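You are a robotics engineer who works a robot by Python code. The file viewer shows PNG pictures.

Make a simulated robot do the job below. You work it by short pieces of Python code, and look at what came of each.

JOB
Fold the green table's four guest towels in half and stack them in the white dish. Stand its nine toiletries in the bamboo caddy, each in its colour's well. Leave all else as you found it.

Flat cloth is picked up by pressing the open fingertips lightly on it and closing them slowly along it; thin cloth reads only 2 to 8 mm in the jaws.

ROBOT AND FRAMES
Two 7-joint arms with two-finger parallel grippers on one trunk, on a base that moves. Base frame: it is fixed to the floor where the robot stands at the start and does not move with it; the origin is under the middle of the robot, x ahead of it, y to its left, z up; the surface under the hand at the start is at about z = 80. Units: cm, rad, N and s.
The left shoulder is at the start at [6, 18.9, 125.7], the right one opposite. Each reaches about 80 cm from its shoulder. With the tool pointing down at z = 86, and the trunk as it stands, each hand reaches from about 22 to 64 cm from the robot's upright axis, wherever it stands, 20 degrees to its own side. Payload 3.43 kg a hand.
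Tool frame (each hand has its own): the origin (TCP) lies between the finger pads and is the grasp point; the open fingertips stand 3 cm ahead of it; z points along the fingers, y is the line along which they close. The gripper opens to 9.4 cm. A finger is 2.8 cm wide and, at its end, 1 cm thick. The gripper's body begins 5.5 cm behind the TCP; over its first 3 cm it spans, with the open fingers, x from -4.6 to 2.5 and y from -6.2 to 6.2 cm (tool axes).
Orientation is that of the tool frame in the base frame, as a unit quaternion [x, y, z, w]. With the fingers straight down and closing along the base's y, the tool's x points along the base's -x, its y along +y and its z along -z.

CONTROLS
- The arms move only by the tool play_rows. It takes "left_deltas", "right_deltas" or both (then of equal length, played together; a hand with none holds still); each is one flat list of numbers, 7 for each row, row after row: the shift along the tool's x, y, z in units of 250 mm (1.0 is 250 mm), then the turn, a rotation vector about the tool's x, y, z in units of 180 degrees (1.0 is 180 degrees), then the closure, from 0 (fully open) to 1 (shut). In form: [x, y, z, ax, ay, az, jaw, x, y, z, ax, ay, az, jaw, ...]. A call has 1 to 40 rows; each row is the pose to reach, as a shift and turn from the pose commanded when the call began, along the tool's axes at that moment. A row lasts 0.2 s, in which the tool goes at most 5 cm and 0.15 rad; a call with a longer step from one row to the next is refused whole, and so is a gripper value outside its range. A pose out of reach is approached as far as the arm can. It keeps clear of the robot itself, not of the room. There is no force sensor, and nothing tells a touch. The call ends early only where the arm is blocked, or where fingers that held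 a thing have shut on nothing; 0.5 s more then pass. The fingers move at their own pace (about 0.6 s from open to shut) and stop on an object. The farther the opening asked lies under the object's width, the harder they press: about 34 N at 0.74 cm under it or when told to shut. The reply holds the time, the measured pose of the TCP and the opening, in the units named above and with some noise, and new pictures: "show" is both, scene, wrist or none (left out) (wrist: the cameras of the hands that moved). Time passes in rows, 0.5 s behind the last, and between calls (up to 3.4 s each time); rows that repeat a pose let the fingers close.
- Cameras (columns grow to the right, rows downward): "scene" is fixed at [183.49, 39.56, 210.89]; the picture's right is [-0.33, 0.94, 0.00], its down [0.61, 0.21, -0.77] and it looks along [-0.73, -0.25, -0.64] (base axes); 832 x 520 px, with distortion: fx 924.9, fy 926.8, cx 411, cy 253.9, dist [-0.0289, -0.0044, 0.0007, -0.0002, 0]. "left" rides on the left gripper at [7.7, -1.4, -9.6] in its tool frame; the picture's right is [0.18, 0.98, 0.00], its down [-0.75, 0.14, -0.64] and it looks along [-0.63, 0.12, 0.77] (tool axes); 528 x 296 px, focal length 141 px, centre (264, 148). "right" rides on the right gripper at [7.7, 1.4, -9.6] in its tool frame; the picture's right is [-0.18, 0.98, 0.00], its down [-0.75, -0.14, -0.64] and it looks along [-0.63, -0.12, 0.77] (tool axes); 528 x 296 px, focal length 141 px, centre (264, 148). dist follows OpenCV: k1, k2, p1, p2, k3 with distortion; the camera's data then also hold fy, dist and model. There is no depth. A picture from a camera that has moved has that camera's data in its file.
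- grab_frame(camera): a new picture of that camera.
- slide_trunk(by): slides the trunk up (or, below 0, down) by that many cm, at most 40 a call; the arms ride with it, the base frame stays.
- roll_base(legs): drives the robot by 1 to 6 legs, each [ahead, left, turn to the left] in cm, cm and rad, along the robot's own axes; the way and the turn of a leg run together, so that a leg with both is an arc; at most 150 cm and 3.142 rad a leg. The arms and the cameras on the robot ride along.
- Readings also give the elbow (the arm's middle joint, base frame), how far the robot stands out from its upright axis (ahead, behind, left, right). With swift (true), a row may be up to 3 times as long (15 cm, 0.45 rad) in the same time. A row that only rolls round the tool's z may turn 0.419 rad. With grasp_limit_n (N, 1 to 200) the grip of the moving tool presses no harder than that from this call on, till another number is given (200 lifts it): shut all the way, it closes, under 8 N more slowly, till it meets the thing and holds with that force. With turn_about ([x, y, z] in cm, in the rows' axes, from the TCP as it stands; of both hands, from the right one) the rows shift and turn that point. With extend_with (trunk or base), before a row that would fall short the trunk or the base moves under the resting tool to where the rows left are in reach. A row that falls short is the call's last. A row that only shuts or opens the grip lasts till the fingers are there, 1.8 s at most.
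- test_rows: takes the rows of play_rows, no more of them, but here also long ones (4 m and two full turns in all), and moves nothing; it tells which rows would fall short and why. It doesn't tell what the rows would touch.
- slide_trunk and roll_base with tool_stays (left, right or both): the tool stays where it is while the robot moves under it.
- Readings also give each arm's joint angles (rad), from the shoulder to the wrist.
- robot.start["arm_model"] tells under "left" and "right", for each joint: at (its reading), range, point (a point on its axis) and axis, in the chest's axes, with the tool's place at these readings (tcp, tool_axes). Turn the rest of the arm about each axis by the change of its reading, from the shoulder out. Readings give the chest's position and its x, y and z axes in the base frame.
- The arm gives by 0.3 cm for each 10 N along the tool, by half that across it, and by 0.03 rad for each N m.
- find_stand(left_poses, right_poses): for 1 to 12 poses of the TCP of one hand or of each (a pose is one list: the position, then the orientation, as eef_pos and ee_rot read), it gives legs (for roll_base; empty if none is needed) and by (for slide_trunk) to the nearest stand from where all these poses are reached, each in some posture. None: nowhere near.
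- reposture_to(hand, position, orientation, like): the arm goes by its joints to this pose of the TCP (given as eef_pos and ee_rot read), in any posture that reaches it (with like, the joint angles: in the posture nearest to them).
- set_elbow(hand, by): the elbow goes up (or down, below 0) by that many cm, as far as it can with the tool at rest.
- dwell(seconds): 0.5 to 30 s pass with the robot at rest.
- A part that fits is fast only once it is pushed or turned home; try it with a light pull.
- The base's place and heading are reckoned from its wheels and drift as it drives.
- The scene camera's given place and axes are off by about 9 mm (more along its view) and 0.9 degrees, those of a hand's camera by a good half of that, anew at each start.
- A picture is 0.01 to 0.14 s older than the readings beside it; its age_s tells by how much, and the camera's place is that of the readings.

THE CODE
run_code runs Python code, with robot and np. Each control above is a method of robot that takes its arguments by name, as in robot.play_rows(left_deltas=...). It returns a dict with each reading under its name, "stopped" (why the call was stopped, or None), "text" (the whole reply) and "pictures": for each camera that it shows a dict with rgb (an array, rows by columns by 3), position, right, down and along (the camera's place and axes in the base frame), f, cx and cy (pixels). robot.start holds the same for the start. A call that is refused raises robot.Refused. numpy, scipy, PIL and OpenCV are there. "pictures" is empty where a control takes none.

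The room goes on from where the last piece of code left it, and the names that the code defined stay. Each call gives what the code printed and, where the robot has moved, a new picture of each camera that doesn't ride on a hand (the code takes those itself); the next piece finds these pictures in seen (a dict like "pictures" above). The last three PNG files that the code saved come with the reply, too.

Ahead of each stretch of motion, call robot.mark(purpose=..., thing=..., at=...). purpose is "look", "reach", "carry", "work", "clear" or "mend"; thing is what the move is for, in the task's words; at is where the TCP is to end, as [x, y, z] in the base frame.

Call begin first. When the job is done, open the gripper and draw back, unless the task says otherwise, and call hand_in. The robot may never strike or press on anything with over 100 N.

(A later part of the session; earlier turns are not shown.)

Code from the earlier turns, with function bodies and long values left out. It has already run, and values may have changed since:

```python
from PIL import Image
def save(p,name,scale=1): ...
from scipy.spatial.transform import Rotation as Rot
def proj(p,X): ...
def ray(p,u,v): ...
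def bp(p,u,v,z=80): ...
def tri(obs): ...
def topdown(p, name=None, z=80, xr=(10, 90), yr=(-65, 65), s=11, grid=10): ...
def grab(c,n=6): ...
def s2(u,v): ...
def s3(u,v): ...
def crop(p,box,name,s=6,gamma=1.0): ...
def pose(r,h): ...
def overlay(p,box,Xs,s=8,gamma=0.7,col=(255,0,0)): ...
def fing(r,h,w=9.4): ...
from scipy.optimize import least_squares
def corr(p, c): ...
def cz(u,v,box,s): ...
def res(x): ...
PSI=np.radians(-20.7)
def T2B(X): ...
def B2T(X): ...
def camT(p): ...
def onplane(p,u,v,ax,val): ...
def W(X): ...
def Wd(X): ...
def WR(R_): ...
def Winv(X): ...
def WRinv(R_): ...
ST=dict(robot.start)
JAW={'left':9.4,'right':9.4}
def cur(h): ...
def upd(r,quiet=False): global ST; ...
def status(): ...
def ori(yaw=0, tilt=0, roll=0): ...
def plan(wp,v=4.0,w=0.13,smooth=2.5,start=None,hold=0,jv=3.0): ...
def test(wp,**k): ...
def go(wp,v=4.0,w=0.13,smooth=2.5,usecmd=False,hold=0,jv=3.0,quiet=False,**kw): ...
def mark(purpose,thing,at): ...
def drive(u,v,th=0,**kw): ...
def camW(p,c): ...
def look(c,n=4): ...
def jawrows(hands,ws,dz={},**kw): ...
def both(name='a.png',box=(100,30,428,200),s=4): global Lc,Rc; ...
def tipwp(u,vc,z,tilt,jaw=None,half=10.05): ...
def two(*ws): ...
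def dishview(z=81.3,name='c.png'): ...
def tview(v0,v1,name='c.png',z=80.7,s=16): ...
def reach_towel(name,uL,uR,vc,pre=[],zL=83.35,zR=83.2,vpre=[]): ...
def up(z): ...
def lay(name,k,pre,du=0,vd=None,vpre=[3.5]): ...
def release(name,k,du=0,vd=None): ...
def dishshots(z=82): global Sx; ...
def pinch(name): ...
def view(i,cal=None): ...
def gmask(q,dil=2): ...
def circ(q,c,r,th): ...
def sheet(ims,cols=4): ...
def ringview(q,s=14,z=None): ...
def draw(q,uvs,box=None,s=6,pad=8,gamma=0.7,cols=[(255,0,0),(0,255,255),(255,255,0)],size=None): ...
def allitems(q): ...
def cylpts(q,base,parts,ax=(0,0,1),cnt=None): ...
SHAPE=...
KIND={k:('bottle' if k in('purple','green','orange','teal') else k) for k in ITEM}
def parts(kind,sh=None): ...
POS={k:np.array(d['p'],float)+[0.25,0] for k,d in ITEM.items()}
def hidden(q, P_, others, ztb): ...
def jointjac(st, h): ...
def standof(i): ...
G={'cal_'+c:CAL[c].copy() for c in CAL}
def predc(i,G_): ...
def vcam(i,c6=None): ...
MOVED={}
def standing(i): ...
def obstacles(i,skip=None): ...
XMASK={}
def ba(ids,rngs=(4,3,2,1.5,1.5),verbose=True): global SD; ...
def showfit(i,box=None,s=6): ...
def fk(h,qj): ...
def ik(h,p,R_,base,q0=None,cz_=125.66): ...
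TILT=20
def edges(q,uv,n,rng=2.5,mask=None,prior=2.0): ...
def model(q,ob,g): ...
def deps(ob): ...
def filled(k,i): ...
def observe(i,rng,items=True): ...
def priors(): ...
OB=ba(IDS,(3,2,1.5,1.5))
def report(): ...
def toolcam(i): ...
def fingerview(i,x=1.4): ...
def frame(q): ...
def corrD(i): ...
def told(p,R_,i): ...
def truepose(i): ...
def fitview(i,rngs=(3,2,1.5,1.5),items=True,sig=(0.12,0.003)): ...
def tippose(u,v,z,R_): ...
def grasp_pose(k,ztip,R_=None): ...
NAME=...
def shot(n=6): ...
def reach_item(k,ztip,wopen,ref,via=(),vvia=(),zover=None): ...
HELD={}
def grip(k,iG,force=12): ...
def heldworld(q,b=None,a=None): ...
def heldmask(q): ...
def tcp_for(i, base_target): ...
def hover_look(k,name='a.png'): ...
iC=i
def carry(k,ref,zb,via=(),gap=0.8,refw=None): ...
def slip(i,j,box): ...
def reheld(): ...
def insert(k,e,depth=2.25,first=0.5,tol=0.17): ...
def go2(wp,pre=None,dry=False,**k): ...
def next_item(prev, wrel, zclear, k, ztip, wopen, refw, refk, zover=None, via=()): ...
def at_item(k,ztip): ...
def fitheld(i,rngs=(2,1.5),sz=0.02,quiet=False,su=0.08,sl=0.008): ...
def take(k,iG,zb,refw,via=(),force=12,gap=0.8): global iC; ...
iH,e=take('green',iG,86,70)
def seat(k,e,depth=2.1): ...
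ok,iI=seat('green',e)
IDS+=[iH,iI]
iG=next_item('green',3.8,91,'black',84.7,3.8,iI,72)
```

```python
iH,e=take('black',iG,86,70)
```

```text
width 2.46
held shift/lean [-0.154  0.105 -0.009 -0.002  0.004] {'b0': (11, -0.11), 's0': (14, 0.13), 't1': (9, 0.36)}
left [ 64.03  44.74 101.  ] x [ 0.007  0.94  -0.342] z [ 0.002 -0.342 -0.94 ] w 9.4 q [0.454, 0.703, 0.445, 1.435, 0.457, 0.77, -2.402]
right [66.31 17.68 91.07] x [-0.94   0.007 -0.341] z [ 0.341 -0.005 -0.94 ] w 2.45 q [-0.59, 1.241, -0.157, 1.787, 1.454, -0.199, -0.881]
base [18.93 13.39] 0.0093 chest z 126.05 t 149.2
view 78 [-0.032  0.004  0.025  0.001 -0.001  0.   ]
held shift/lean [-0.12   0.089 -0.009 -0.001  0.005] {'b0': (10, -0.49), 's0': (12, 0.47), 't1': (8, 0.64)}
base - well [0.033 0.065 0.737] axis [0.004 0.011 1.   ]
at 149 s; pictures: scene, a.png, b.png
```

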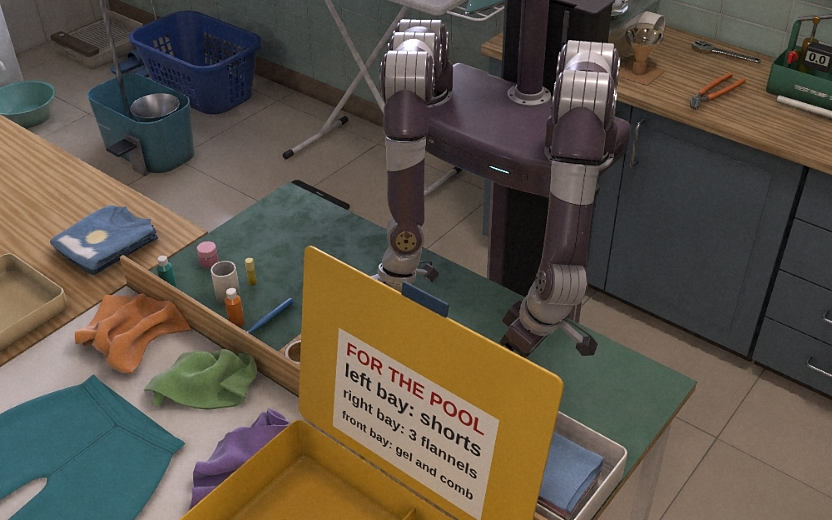

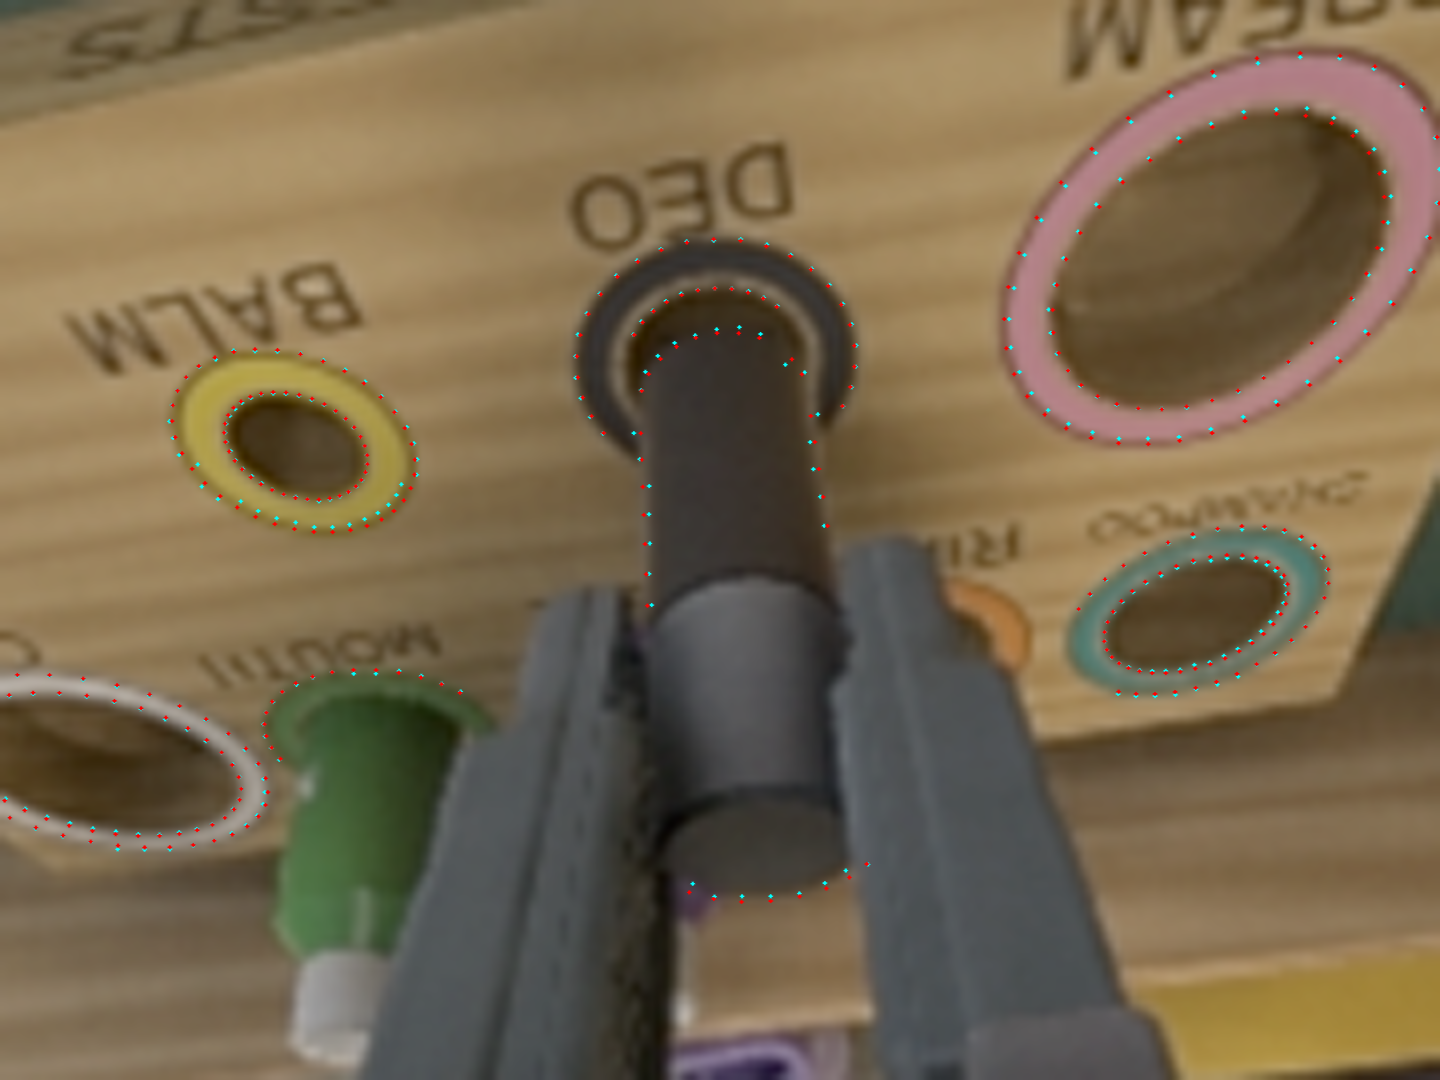

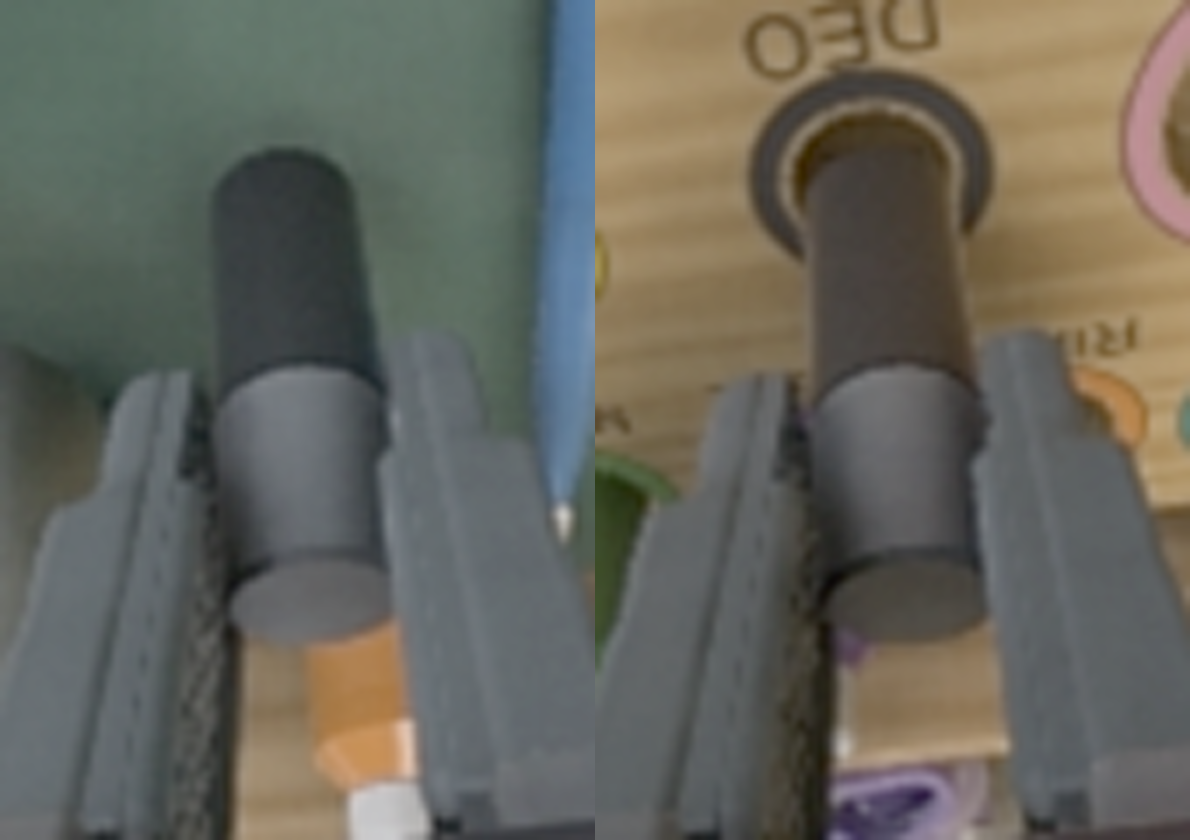

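```python
print(truepose(iG)[0],truepose(iC)[0],view(iG)['t'],view(iC)['t'])
def rebase(iC):
    # the thing still stood on the table in the picture with the jaws shut
    q=vcam(iC); F=frame(q); k=HELD['k']
    HELD['b0']=F.inv().apply([*G['pos_'+k],G['z'][0]]-q['position']); HELD['a0']=F.inv().apply([0,0,1.]); HELD.pop('x',None)
    fitheld(iC,su=0.2,sz=0.01,sl=0.005); HELD['b0']=HELD['b'].copy(); HELD['a0']=HELD['a'].copy(); HELD.pop('x',None)
rebase(iC)
def offs(i): return heldworld(vcam(i))[0]-[*G['ring_'+HELD['k']][:2],G['z'][1]]
e=offs(iH); print(e)
print('cap edge',slip(iC,iH,(256,112,274,126)))
```

```text
[ 64.837 -15.698  87.364] [ 64.925 -15.703  87.45 ] [ 65.174 -16.37   87.45 ] [ 65.257 -16.392  87.54 ]
held shift/lean [ 0.004  0.086 -0.     0.     0.004] {'b0': (11, 0.01), 's0': (14, 0.06), 't1': (9, -0.15)}
[0.037 0.074 0.653]
cap edge (0.991, array([-0.34,  0.07]))
at 149 s; pictures: none, as the robot has not moved
```

```python
def take(k,iG,zb,refw,via=(),force=12,gap=0.8):
    global iC
    HELD.clear(); grip(k,iG,force)
    iC=shot(); fitview(iC); rebase(iC)
    if ST['right_gripper_width']<2*SHAPE[KIND[k]][0]-0.4: print('no hold'); return None,None
    i,e=carry(k,iC,zb,via,gap,refw)
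    print('as gripped',heldworld(vcam(i),HELD['b0'],HELD['a0'])[0]-[*G['ring_'+k][:2],G['z'][1]])
    b=proj(vcam(iC),heldworld(vcam(iC))[0]).round().astype(int)
    Image.fromarray(np.hstack([crop(view(j),(b[0]-40,max(b[1]-30,0),b[0]+45,b[1]+90),None,7,0.6) for j in (iC,i)])).save('b.png')
    return i,e
ok,iI=seat('black',np.array([0.037,0.055,0.653]))
```

```text
lag 1 [ 0.036  0.001 -0.057]
lag 2 [0.018 0.048 0.043]
True
view 79 [-0.008  0.008  0.034  0.    -0.001  0.   ]
held shift/lean [-0.021  0.034 -0.    -0.001  0.   ] {'s0': (6, -0.69), 't1': (7, -0.08)}
base - well [-0.009  0.067 -2.046] axis [0.007 0.012 1.   ]
at 151 s; pictures: scene, a.png
```

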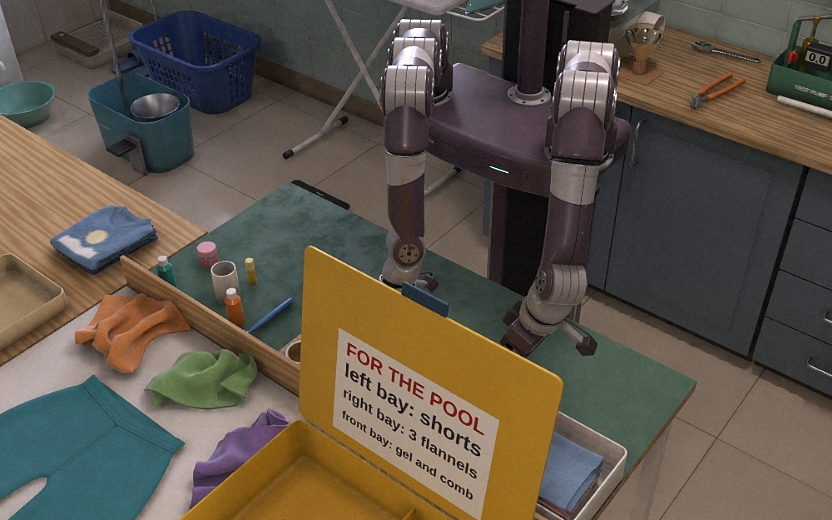

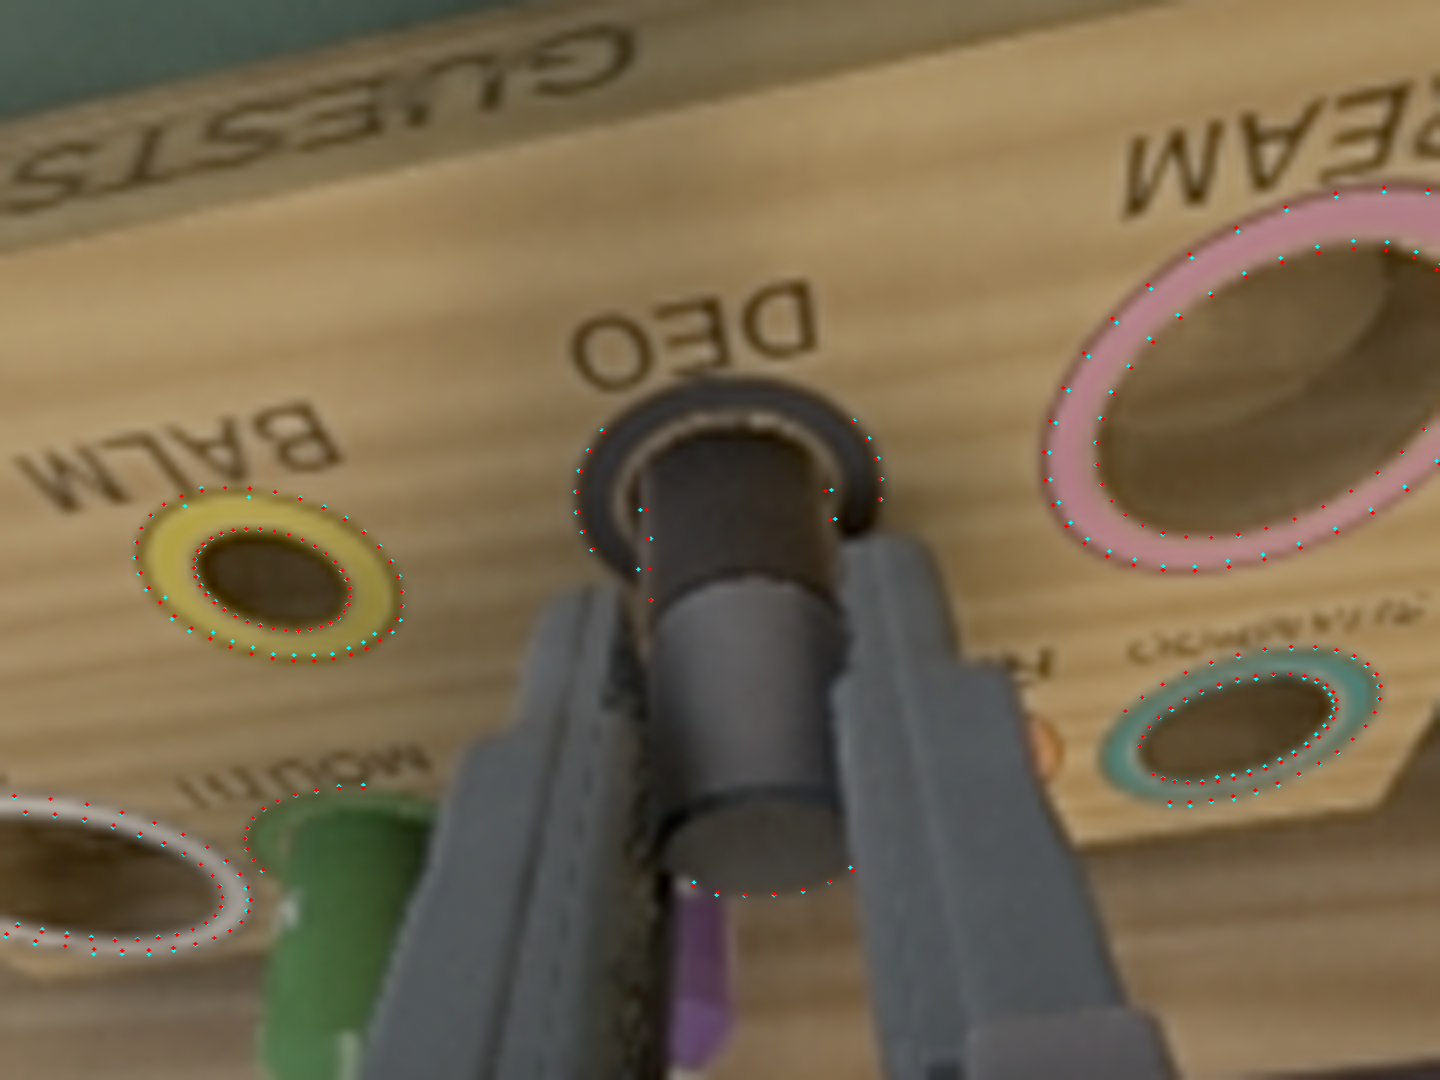

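```python
IDS+=[iH,iI]; MOVED['black']=(MOVED['black'][0],iI)
iG=next_item('black',3.5,89.8,'yellow',84.2,3.2,iI,76)
```

```text
left [ 64.03  44.75 101.  ] x [ 0.007  0.94  -0.342] z [ 0.002 -0.342 -0.94 ] w 9.4 q [0.454, 0.703, 0.445, 1.433, 0.457, 0.77, -2.4]
right [65.95 17.6  93.29] x [-0.937  0.006 -0.348] z [ 0.348 -0.002 -0.937] w 3.45 q [-0.592, 1.168, -0.148, 1.843, 1.471, -0.199, -0.897]
base [18.93 13.39] 0.0093 chest z 126.05 t 152.9
left [ 63.99  44.6  101.04] x [ 0.007  0.94  -0.342] z [ 0.002 -0.342 -0.94 ] w 9.4 q [0.456, 0.703, 0.445, 1.433, 0.457, 0.771, -2.402]
right [ 62.75 -22.54  86.88] x [-0.937 -0.001 -0.348] z [ 0.348  0.002 -0.937] w 3.15 q [0.515, 1.141, 0.187, 1.78, -0.565, -0.328, 0.056]
base [18.93 13.39] 0.0093 chest z 126.05 t 157.2
view 80 [ 0.044  0.008  0.029  0.    -0.    -0.   ]
item in tool [ 0.098 -0.088  1.549] z [80.31  83.159]
at 157 s; pictures: scene, a.png
```

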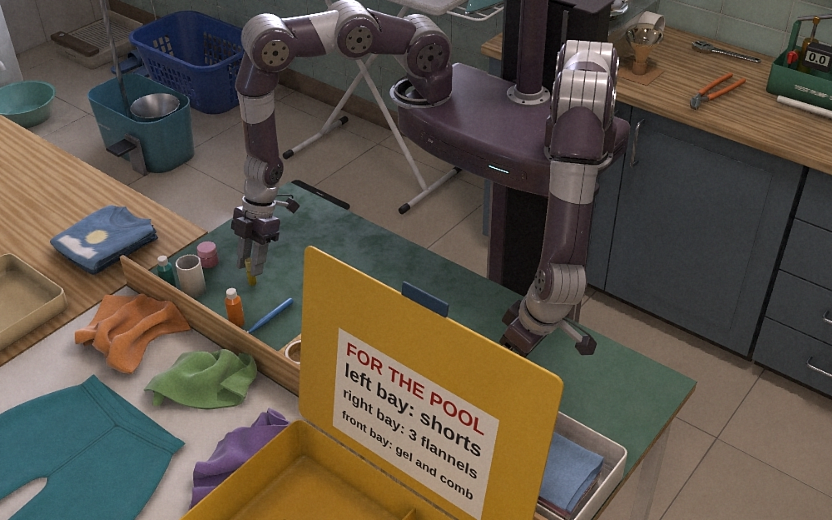

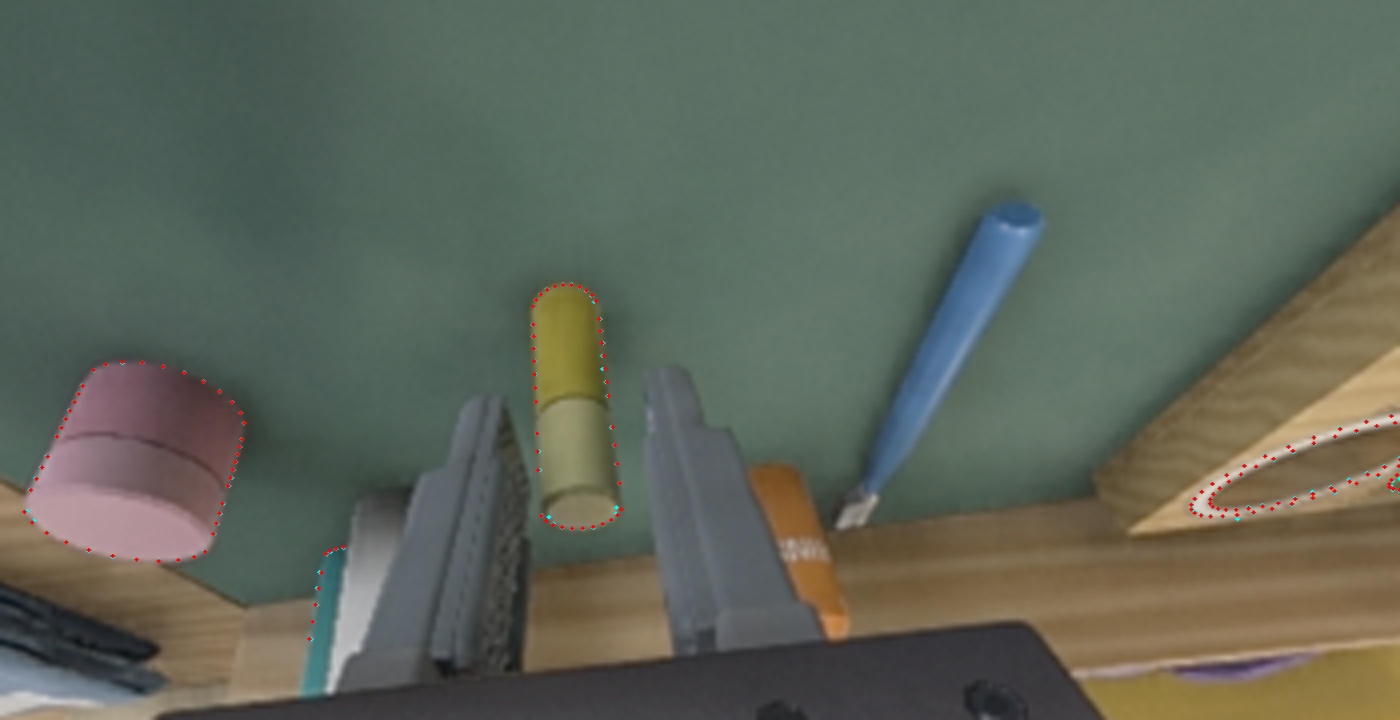

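```python
BORN={'white':80}
POS['wold']=POS['white']; KIND['wold']='white'; G['pos_wold']=G['pos_white'].copy(); MOVED['wold']=(80,)
def standing(i): return [k for k in POS if BORN.get(k,0)<=i<MOVED.get(k,(10**6,))[0]]
iS=look('scene',8)['id']; G['v%d'%iS]=G['v0'].copy(); q=vcam(iS)
crop(q,(140,225,310,345),'b.png',8,0.7)
c=bp(q,188.5,261.3,G['z'][0]+7.87); print(c)
G['pos_white']=c[:2].copy()
Image.fromarray(draw(q,[np.vstack([model(q,('item',k),G)[0] for k in standing(iS)])],(140,225,310,345),8)).save('a.png')
```

```text
[ 72.103 -30.247  88.18 ]
at 157 s; pictures: b.png, a.png
```

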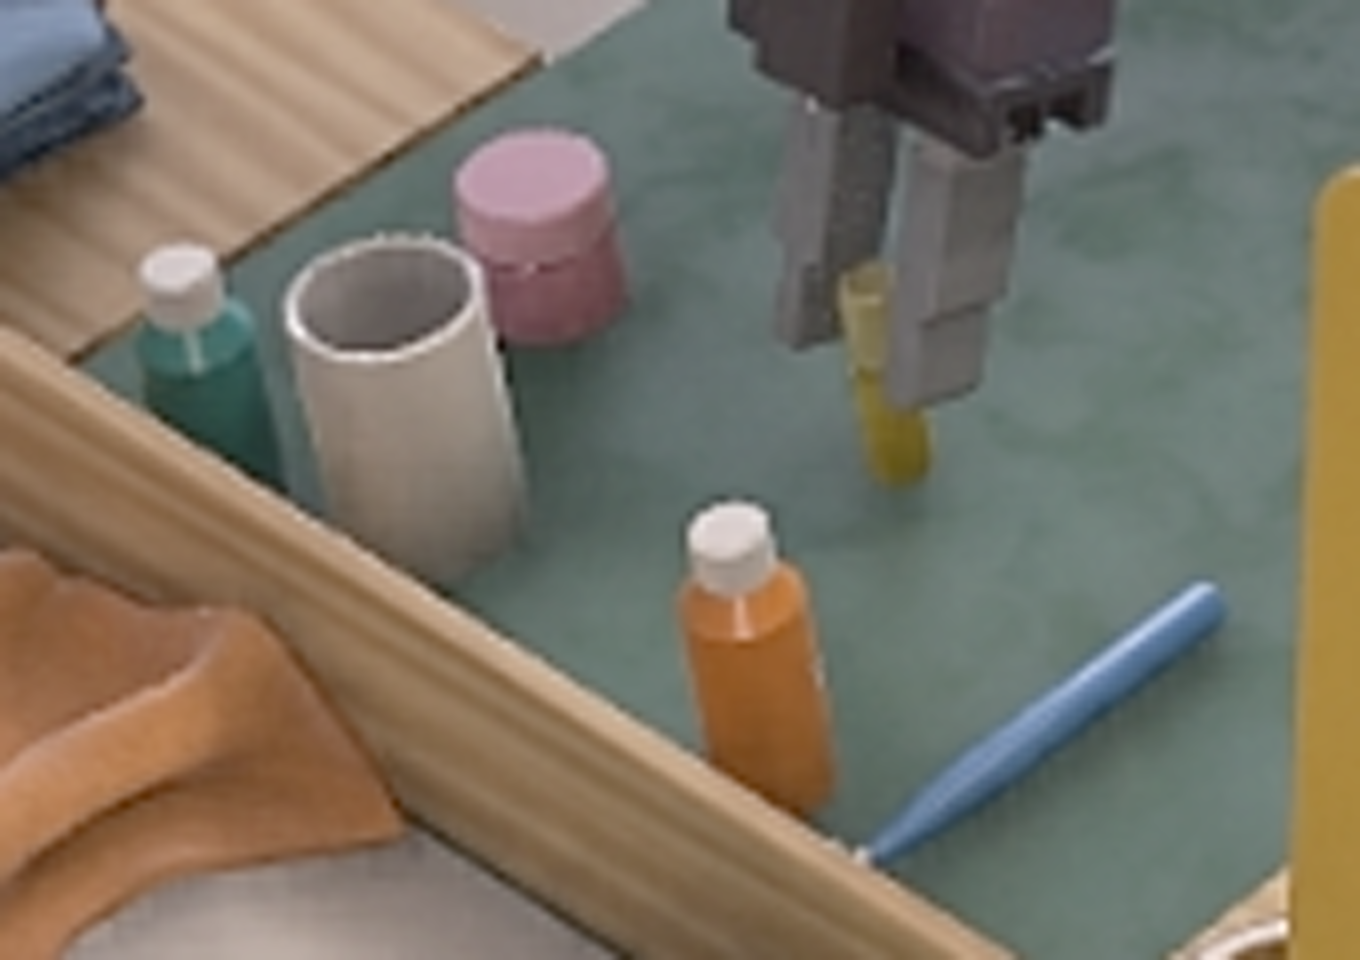

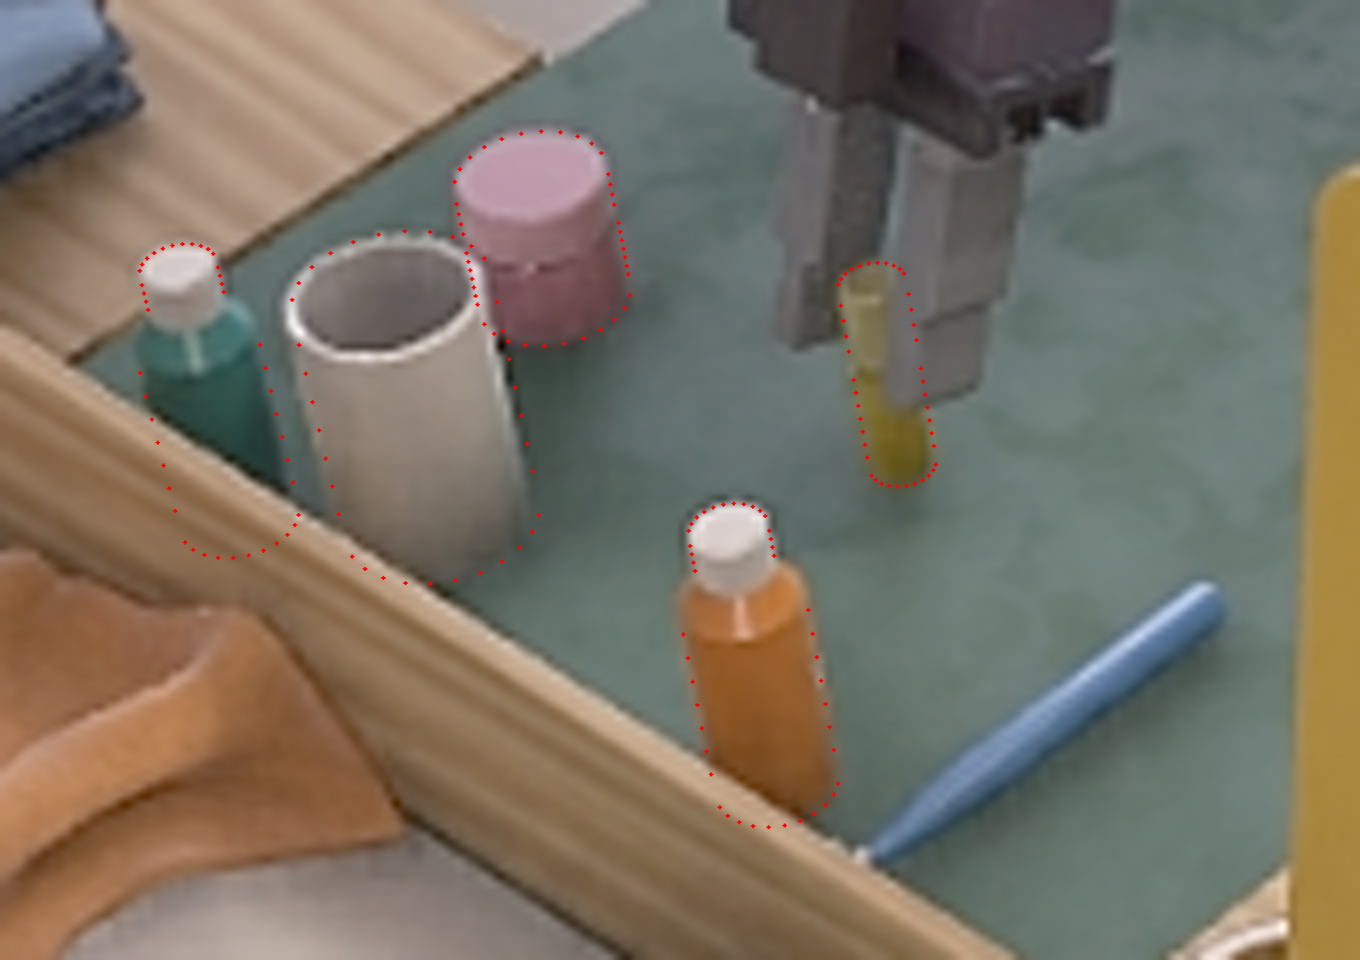

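```python
IDS.append(iS); XMASK[iS]=np.zeros((520,832),bool); XMASK[iS][200:278,230:285]=True
OB.update(ba(IDS,(2,1.5,1.5),False)); print(G['pos_white'],G['pos_teal'],G['z'])
SH=np.array([24.55,-4.85])   # right shoulder, table frame
def az(p): return np.degrees(np.arctan2(p[1]-SH[1],p[0]-SH[0]))
def RY(yaw,tilt=None): return Rot.from_euler('z',yaw,degrees=True)*ori(0,TILT if tilt is None else tilt)
def yawof(R_): y=R_.apply([0,1,0]); return np.degrees(np.arctan2(-y[0],y[1]))
def line(a,b,step=7):
    a=np.array(a,float);b=np.array(b,float); n=max(1,int(np.ceil(np.linalg.norm(b-a)/step))); return [a+(b-a)*j/n for j in range(1,n+1)]
def yaws(pts,y0,y1,span=16):
    # radial on the way; the offsets from radial at both ends fade out over span cm
    s=np.r_[0,np.cumsum([np.linalg.norm((b-a)[:2]) for a,b in zip(pts[:-1],pts[1:])])]
    sp=min(span,s[-1]); o0=y0-az(pts[0]); o1=y1-az(pts[-1])
    return [az(p)+o0*max(0,1-d/sp)+o1*max(0,1-(s[-1]-d)/sp) for p,d in zip(pts,s)]
def simjoints(wp,**k):
    o,e,paths=plan(wp,**k); q=np.array(ST['right_joint angles']); out=[]; b=ST['robot x, y, heading']; bp_=W([b[0],b[1],0]); Rh=Rot.from_euler('z',-(b[2]-PSI))
    for p,R_,j in paths['right']:
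        pl=Rh.apply(p-bp_)
        q,err=ik('right',pl,Rh*R_,(0,0),q,ST['chest position'][2]); out.append(q)
    out=np.array(out); print('q5',out[:,4]); print('q6',out[:,5])
def carry(k,ref,zb,via=(),gap=0.8,refw=None,yaw=None,dry=False):
    t,R_=truepose(ref); b,a=heldworld(vcam(ref)); w_=np.array([*G['ring_'+k][:2],G['z'][1]]); off=R_.inv().apply(b-t)
    pts=[b.copy(),b+[0,0,1.0],np.array([b[0],b[1],zb])]; v=[1.5,3]
    for a_ in list(via)+[w_[:2]]:
        L_=line(pts[-1],[*a_,zb]); pts+=L_; v+=[3.5]*len(L_)
    pts+=[w_+[0,0,gap+1.0],w_+[0,0,gap]]; v+=[2.2,0.8]
    Y=yaws(pts,yawof(R_),az(w_) if yaw is None else yaw,span=CSPAN)
    wp={'right':[(*told(B_-RY(y).apply(off),RY(y),ref if j<2 else (refw or ref)),None) for j,(B_,y) in enumerate(zip(pts[1:],Y[1:]))]}
    if dry: simjoints(wp,v=v); return
    mark('carry',NAME[k],w_+[0,0,-2.1]-RY(Y[-1]).apply(off))
    r=go2(wp,v=v,smooth=2.5)
    if r is None: return None,None
    return hover_look(k)
CSPAN=17
HELD.clear(); grip('yellow',iG,8)
iC=shot(); fitview(iC); rebase(iC)
carry('yellow',iC,87,refw=78,dry=True)
```

```text
[ 72.324 -30.272] [ 75.466 -34.626] [80.307 83.156]
width 1.74
held shift/lean [ 0.067  0.146  0.     0.    -0.002] {'b0': (11, -0.0), 's0': (12, 0.01), 't1': (6, -0.54)}
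q5 [-0.59 -0.6  -0.63 -0.6  -0.49 -0.34 -0.22 -0.12 -0.05 -0.01  0.    0.    0.01  0.    0.    0.    0.  ]
q6 [-0.31 -0.3  -0.29 -0.28 -0.29 -0.31 -0.32 -0.32 -0.31 -0.29 -0.27 -0.23 -0.19 -0.18 -0.19 -0.19 -0.2 ]
at 159 s; pictures: scene
```

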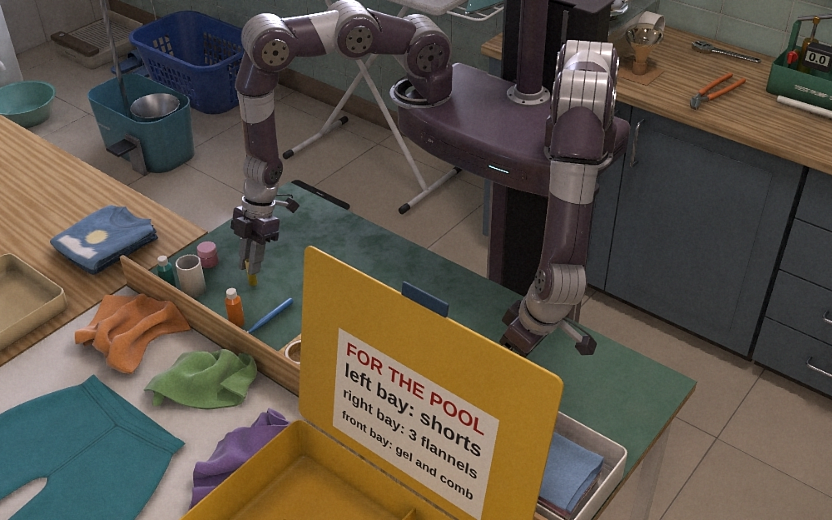

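```python
def compare(k,i):
    print('as gripped',heldworld(vcam(i),HELD['b0'],HELD['a0'])[0]-[*G['ring_'+k][:2],G['z'][1]])
    b=proj(vcam(iC),heldworld(vcam(iC))[0]).round().astype(int)
    Image.fromarray(np.hstack([crop(view(j),(b[0]-40,max(b[1]-30,0),b[0]+45,b[1]+90),None,7,0.6) for j in (iC,i)])).save('b.png')
iH,e=carry('yellow',iC,87,refw=78); compare('yellow',iH)
```

```text
left [ 63.99  44.71 101.02] x [ 0.007  0.94  -0.342] z [ 0.002 -0.342 -0.94 ] w 9.4 q [0.456, 0.703, 0.445, 1.433, 0.457, 0.77, -2.402]
right [66.48 10.87 90.58] x [-0.876 -0.34  -0.343] z [ 0.322  0.117 -0.939] w 1.74 q [-0.374, 1.012, 0.246, 1.724, 0.051, -0.194, -0.044]
base [18.93 13.39] 0.0093 chest z 126.03 t 163.3
view 83 [ 0.041 -0.024 -0.004 -0.001 -0.001  0.   ]
held shift/lean [-0.033 -0.01  -0.002 -0.    -0.   ] {'b0': (11, -0.06), 's0': (12, 0.09), 't1': (5, -0.15)}
base - well [ 0.016 -0.041  0.752] axis [-0.004  0.008  1.   ]
as gripped [ 0.049 -0.031  0.755]
at 163 s; pictures: scene, a.png, b.png
```

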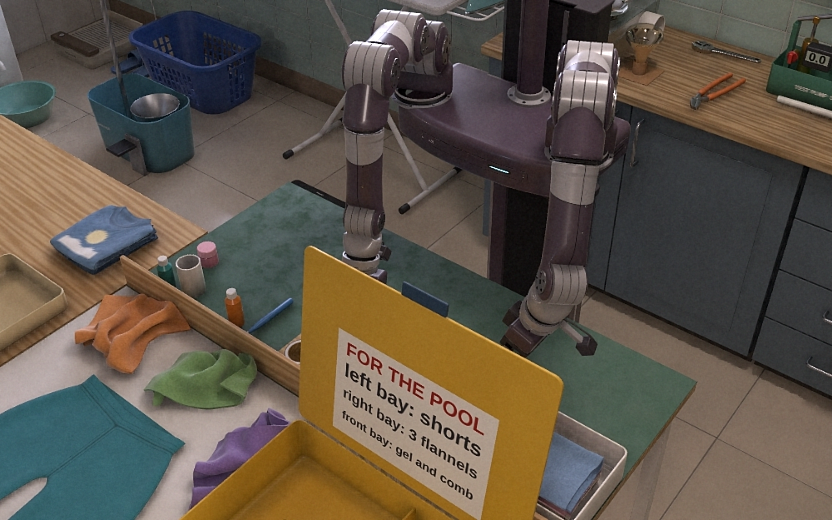

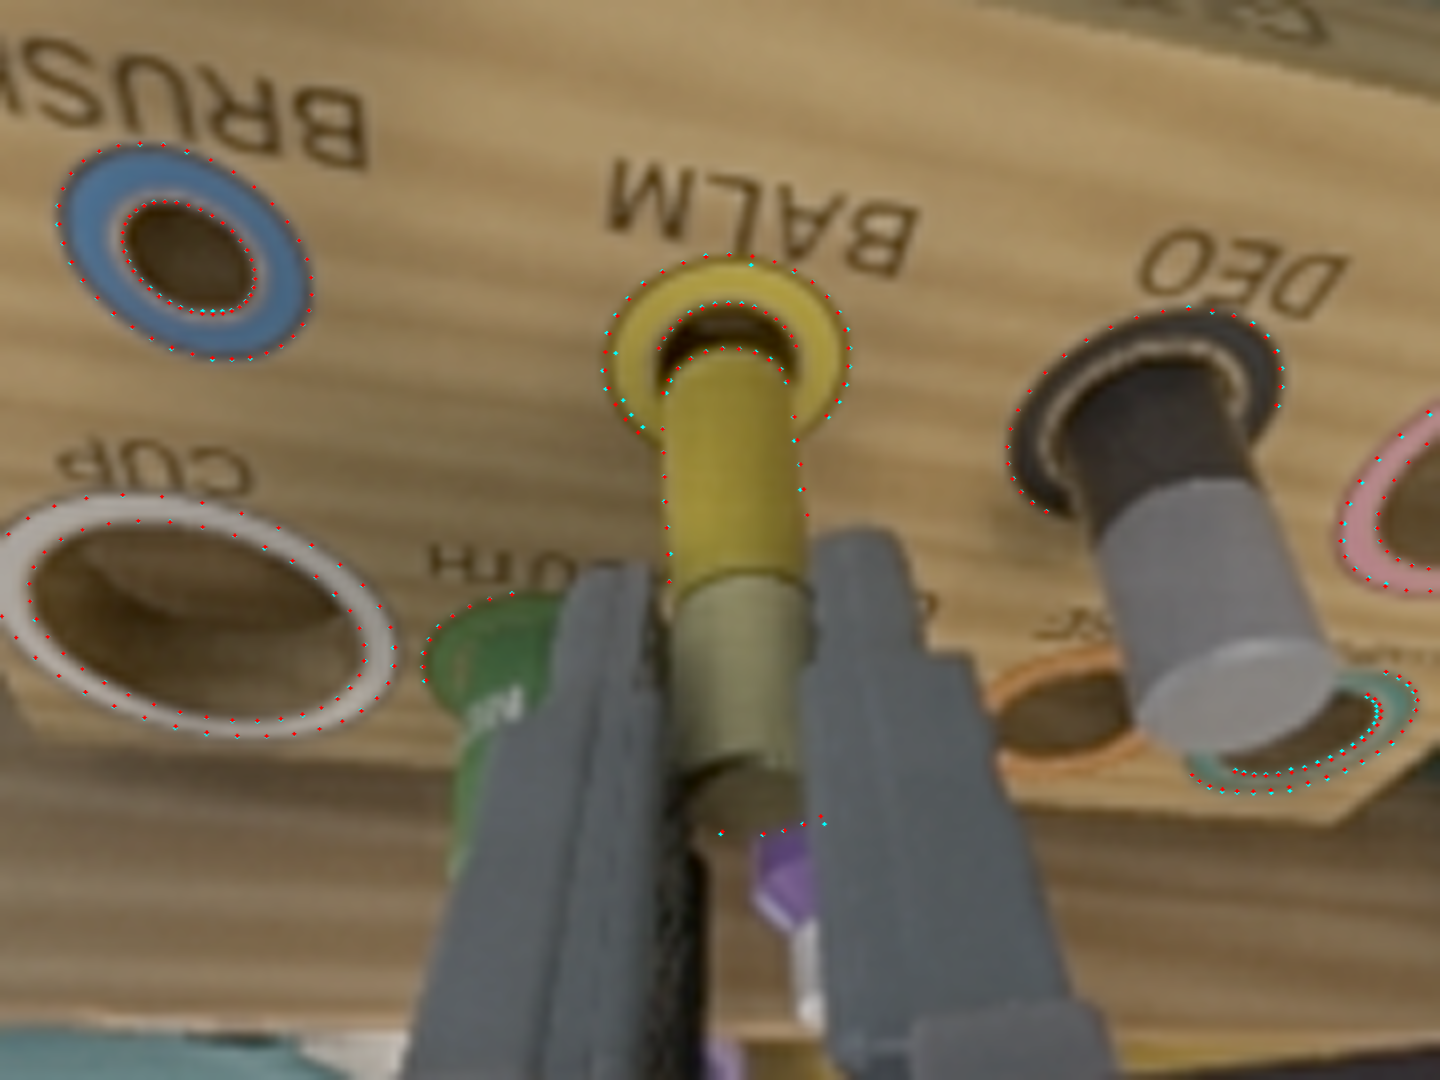

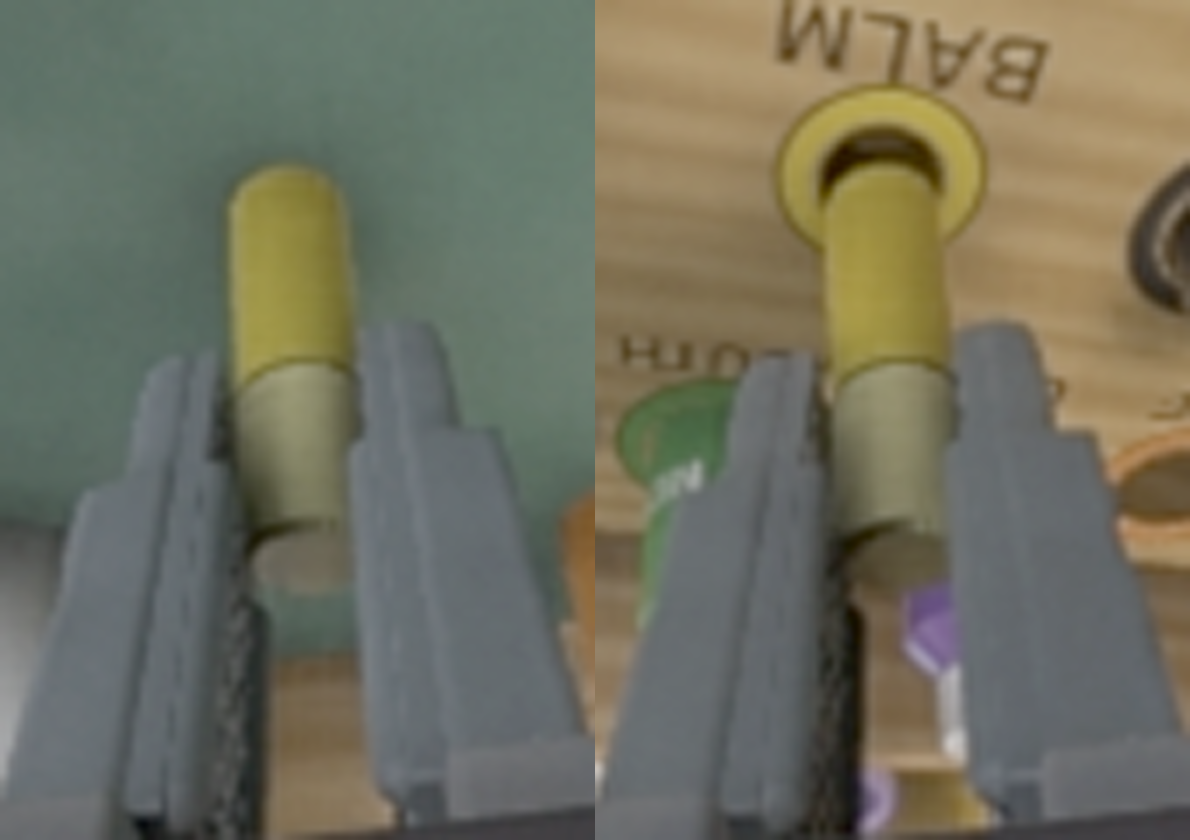

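```python
ok,iI=seat('yellow',np.array([0.03,-0.035,0.753]))
```

```text
lag 1 [ 0.016  0.002 -0.007]
lag 2 [ 0.007 -0.001  0.033]
True
view 84 [ 0.03  -0.012 -0.011  0.    -0.001  0.   ]
held shift/lean [ 0.     0.034  0.002  0.    -0.   ] {'s0': (4, -0.38), 't1': (6, -0.09)}
base - well [ 0.015  0.02  -2.066] axis [-0.003  0.009  1.   ]
at 165 s; pictures: scene, a.png
```

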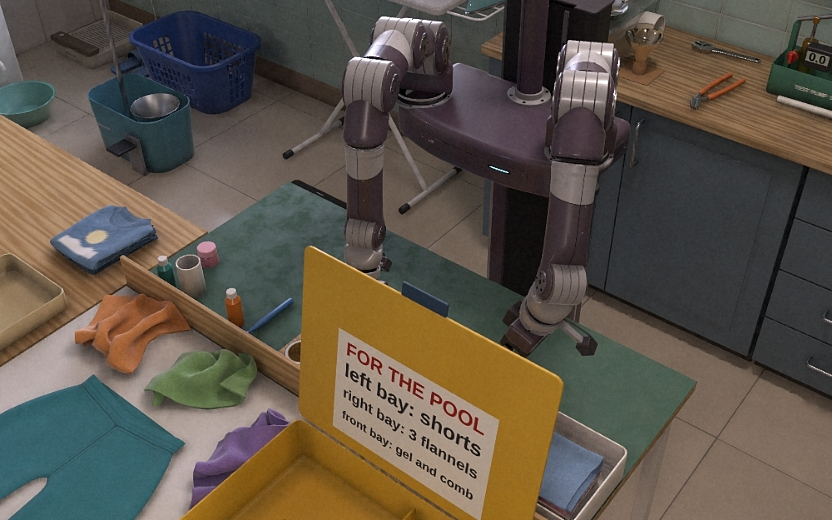

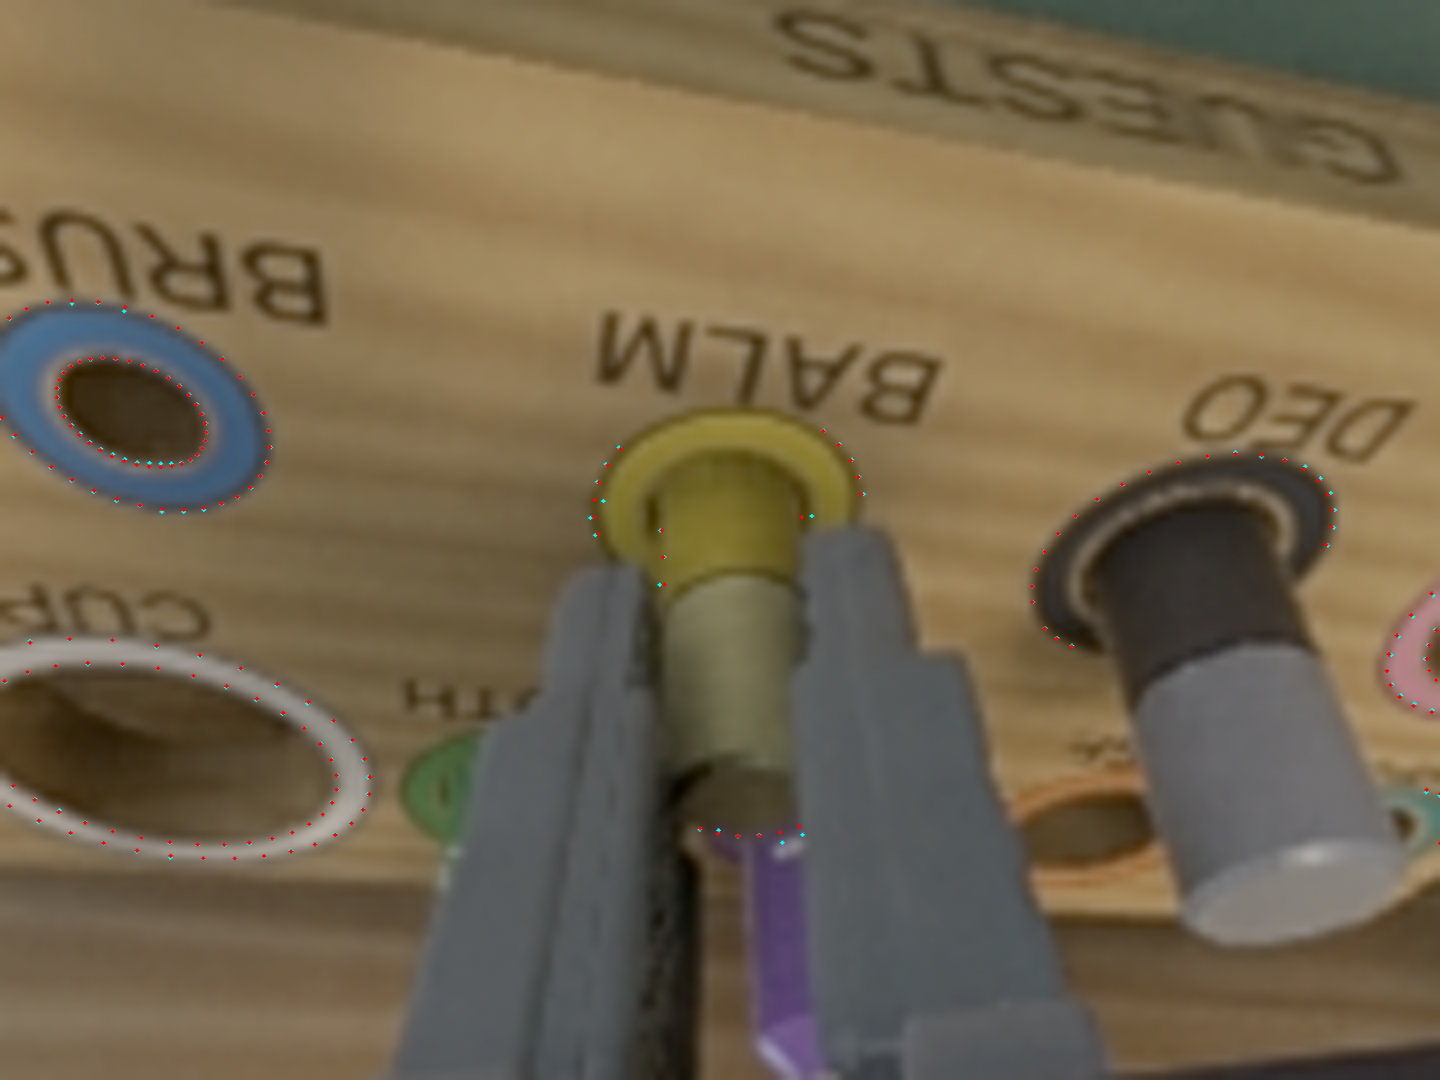

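```python
def next_item(prev,wrel,zclear,k,ztip,wopen,refw,refk,yaw=None,dry=False,via=(),zrise=None):
    t,R_=truepose(refw); tip=t+R_.apply([0,0,3]); R0=RY(yawof(R_)); JAW['right']=wrel
    y1=az(G['pos_'+k]) if yaw is None else yaw; R1=RY(y1); p=grasp_pose(k,ztip,R1); tip1=p+R1.apply([0,0,3])
    top=np.array([tip[0],tip[1],zrise or zclear])
    if not dry:
        MOVED[prev]=(MOVED[prev][0],refw)
        mark('clear',NAME[prev],top-R0.apply([0,0,3]))
        r=go2({'right':[(*told(a-R0.apply([0,0,3]),R0,refw),wrel) for a in(tip+[0,0,1.0],top)]},pre=wrel,v=[1.5,3],smooth=1.5)
        if r is None or r['stopped']: return None
    pts=[top]; v=[]
    for a_ in list(via)+[tip1[:2]]:
        L_=line(pts[-1],[*a_,zclear]); pts+=L_; v+=[3.5]*len(L_)
    pts+=[tip1+[0,0,1.0],tip1]; v+=[2.3,1.0]
    Y=yaws(pts,yawof(R_),y1,span=CSPAN)
    wp={'right':[(*told(a-RY(y).apply([0,0,3]),RY(y),refk),wopen) for a,y in zip(pts[1:],Y[1:])]}
    if dry: simjoints(wp,v=v); return
    mark('reach',NAME[k],p)
    r=go2(wp,v=v,smooth=2.5)
    if r is None or r['stopped']: return None
    return at_item(k,ztip)
IDS+=[iH,iI]
iG=next_item('yellow',2.8,92.5,'orange',84.5,4.5,iI,72,zrise=90)
```

```text
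left [ 64.    44.71 101.01] x [ 0.007  0.94  -0.342] z [ 0.002 -0.342 -0.94 ] w 9.4 q [0.456, 0.703, 0.445, 1.433, 0.457, 0.771, -2.402]
right [66.4  10.78 92.83] x [-0.873 -0.335 -0.354] z [ 0.329  0.132 -0.935] w 2.84 q [-0.365, 0.935, 0.257, 1.77, -0.023, -0.185, 0.024]
base [18.93 13.39] 0.0093 chest z 126.03 t 167.1
left [ 63.99  44.65 101.03] x [ 0.007  0.94  -0.342] z [ 0.002 -0.342 -0.94 ] w 9.4 q [0.456, 0.703, 0.447, 1.433, 0.457, 0.77, -2.402]
right [ 73.4  -15.75  87.51] x [-0.918  0.197 -0.344] z [ 0.337 -0.069 -0.939] w 4.54 q [0.216, 1.185, 0.195, 1.457, -0.054, -0.049, 0.052]
base [18.93 13.39] 0.0093 chest z 126.03 t 171.0
view 85 [-0.035 -0.043 -0.023  0.001  0.001 -0.001]
item in tool [-0.079 -0.087  1.892] z [80.305 83.156]
at 171 s; pictures: scene, a.png
```

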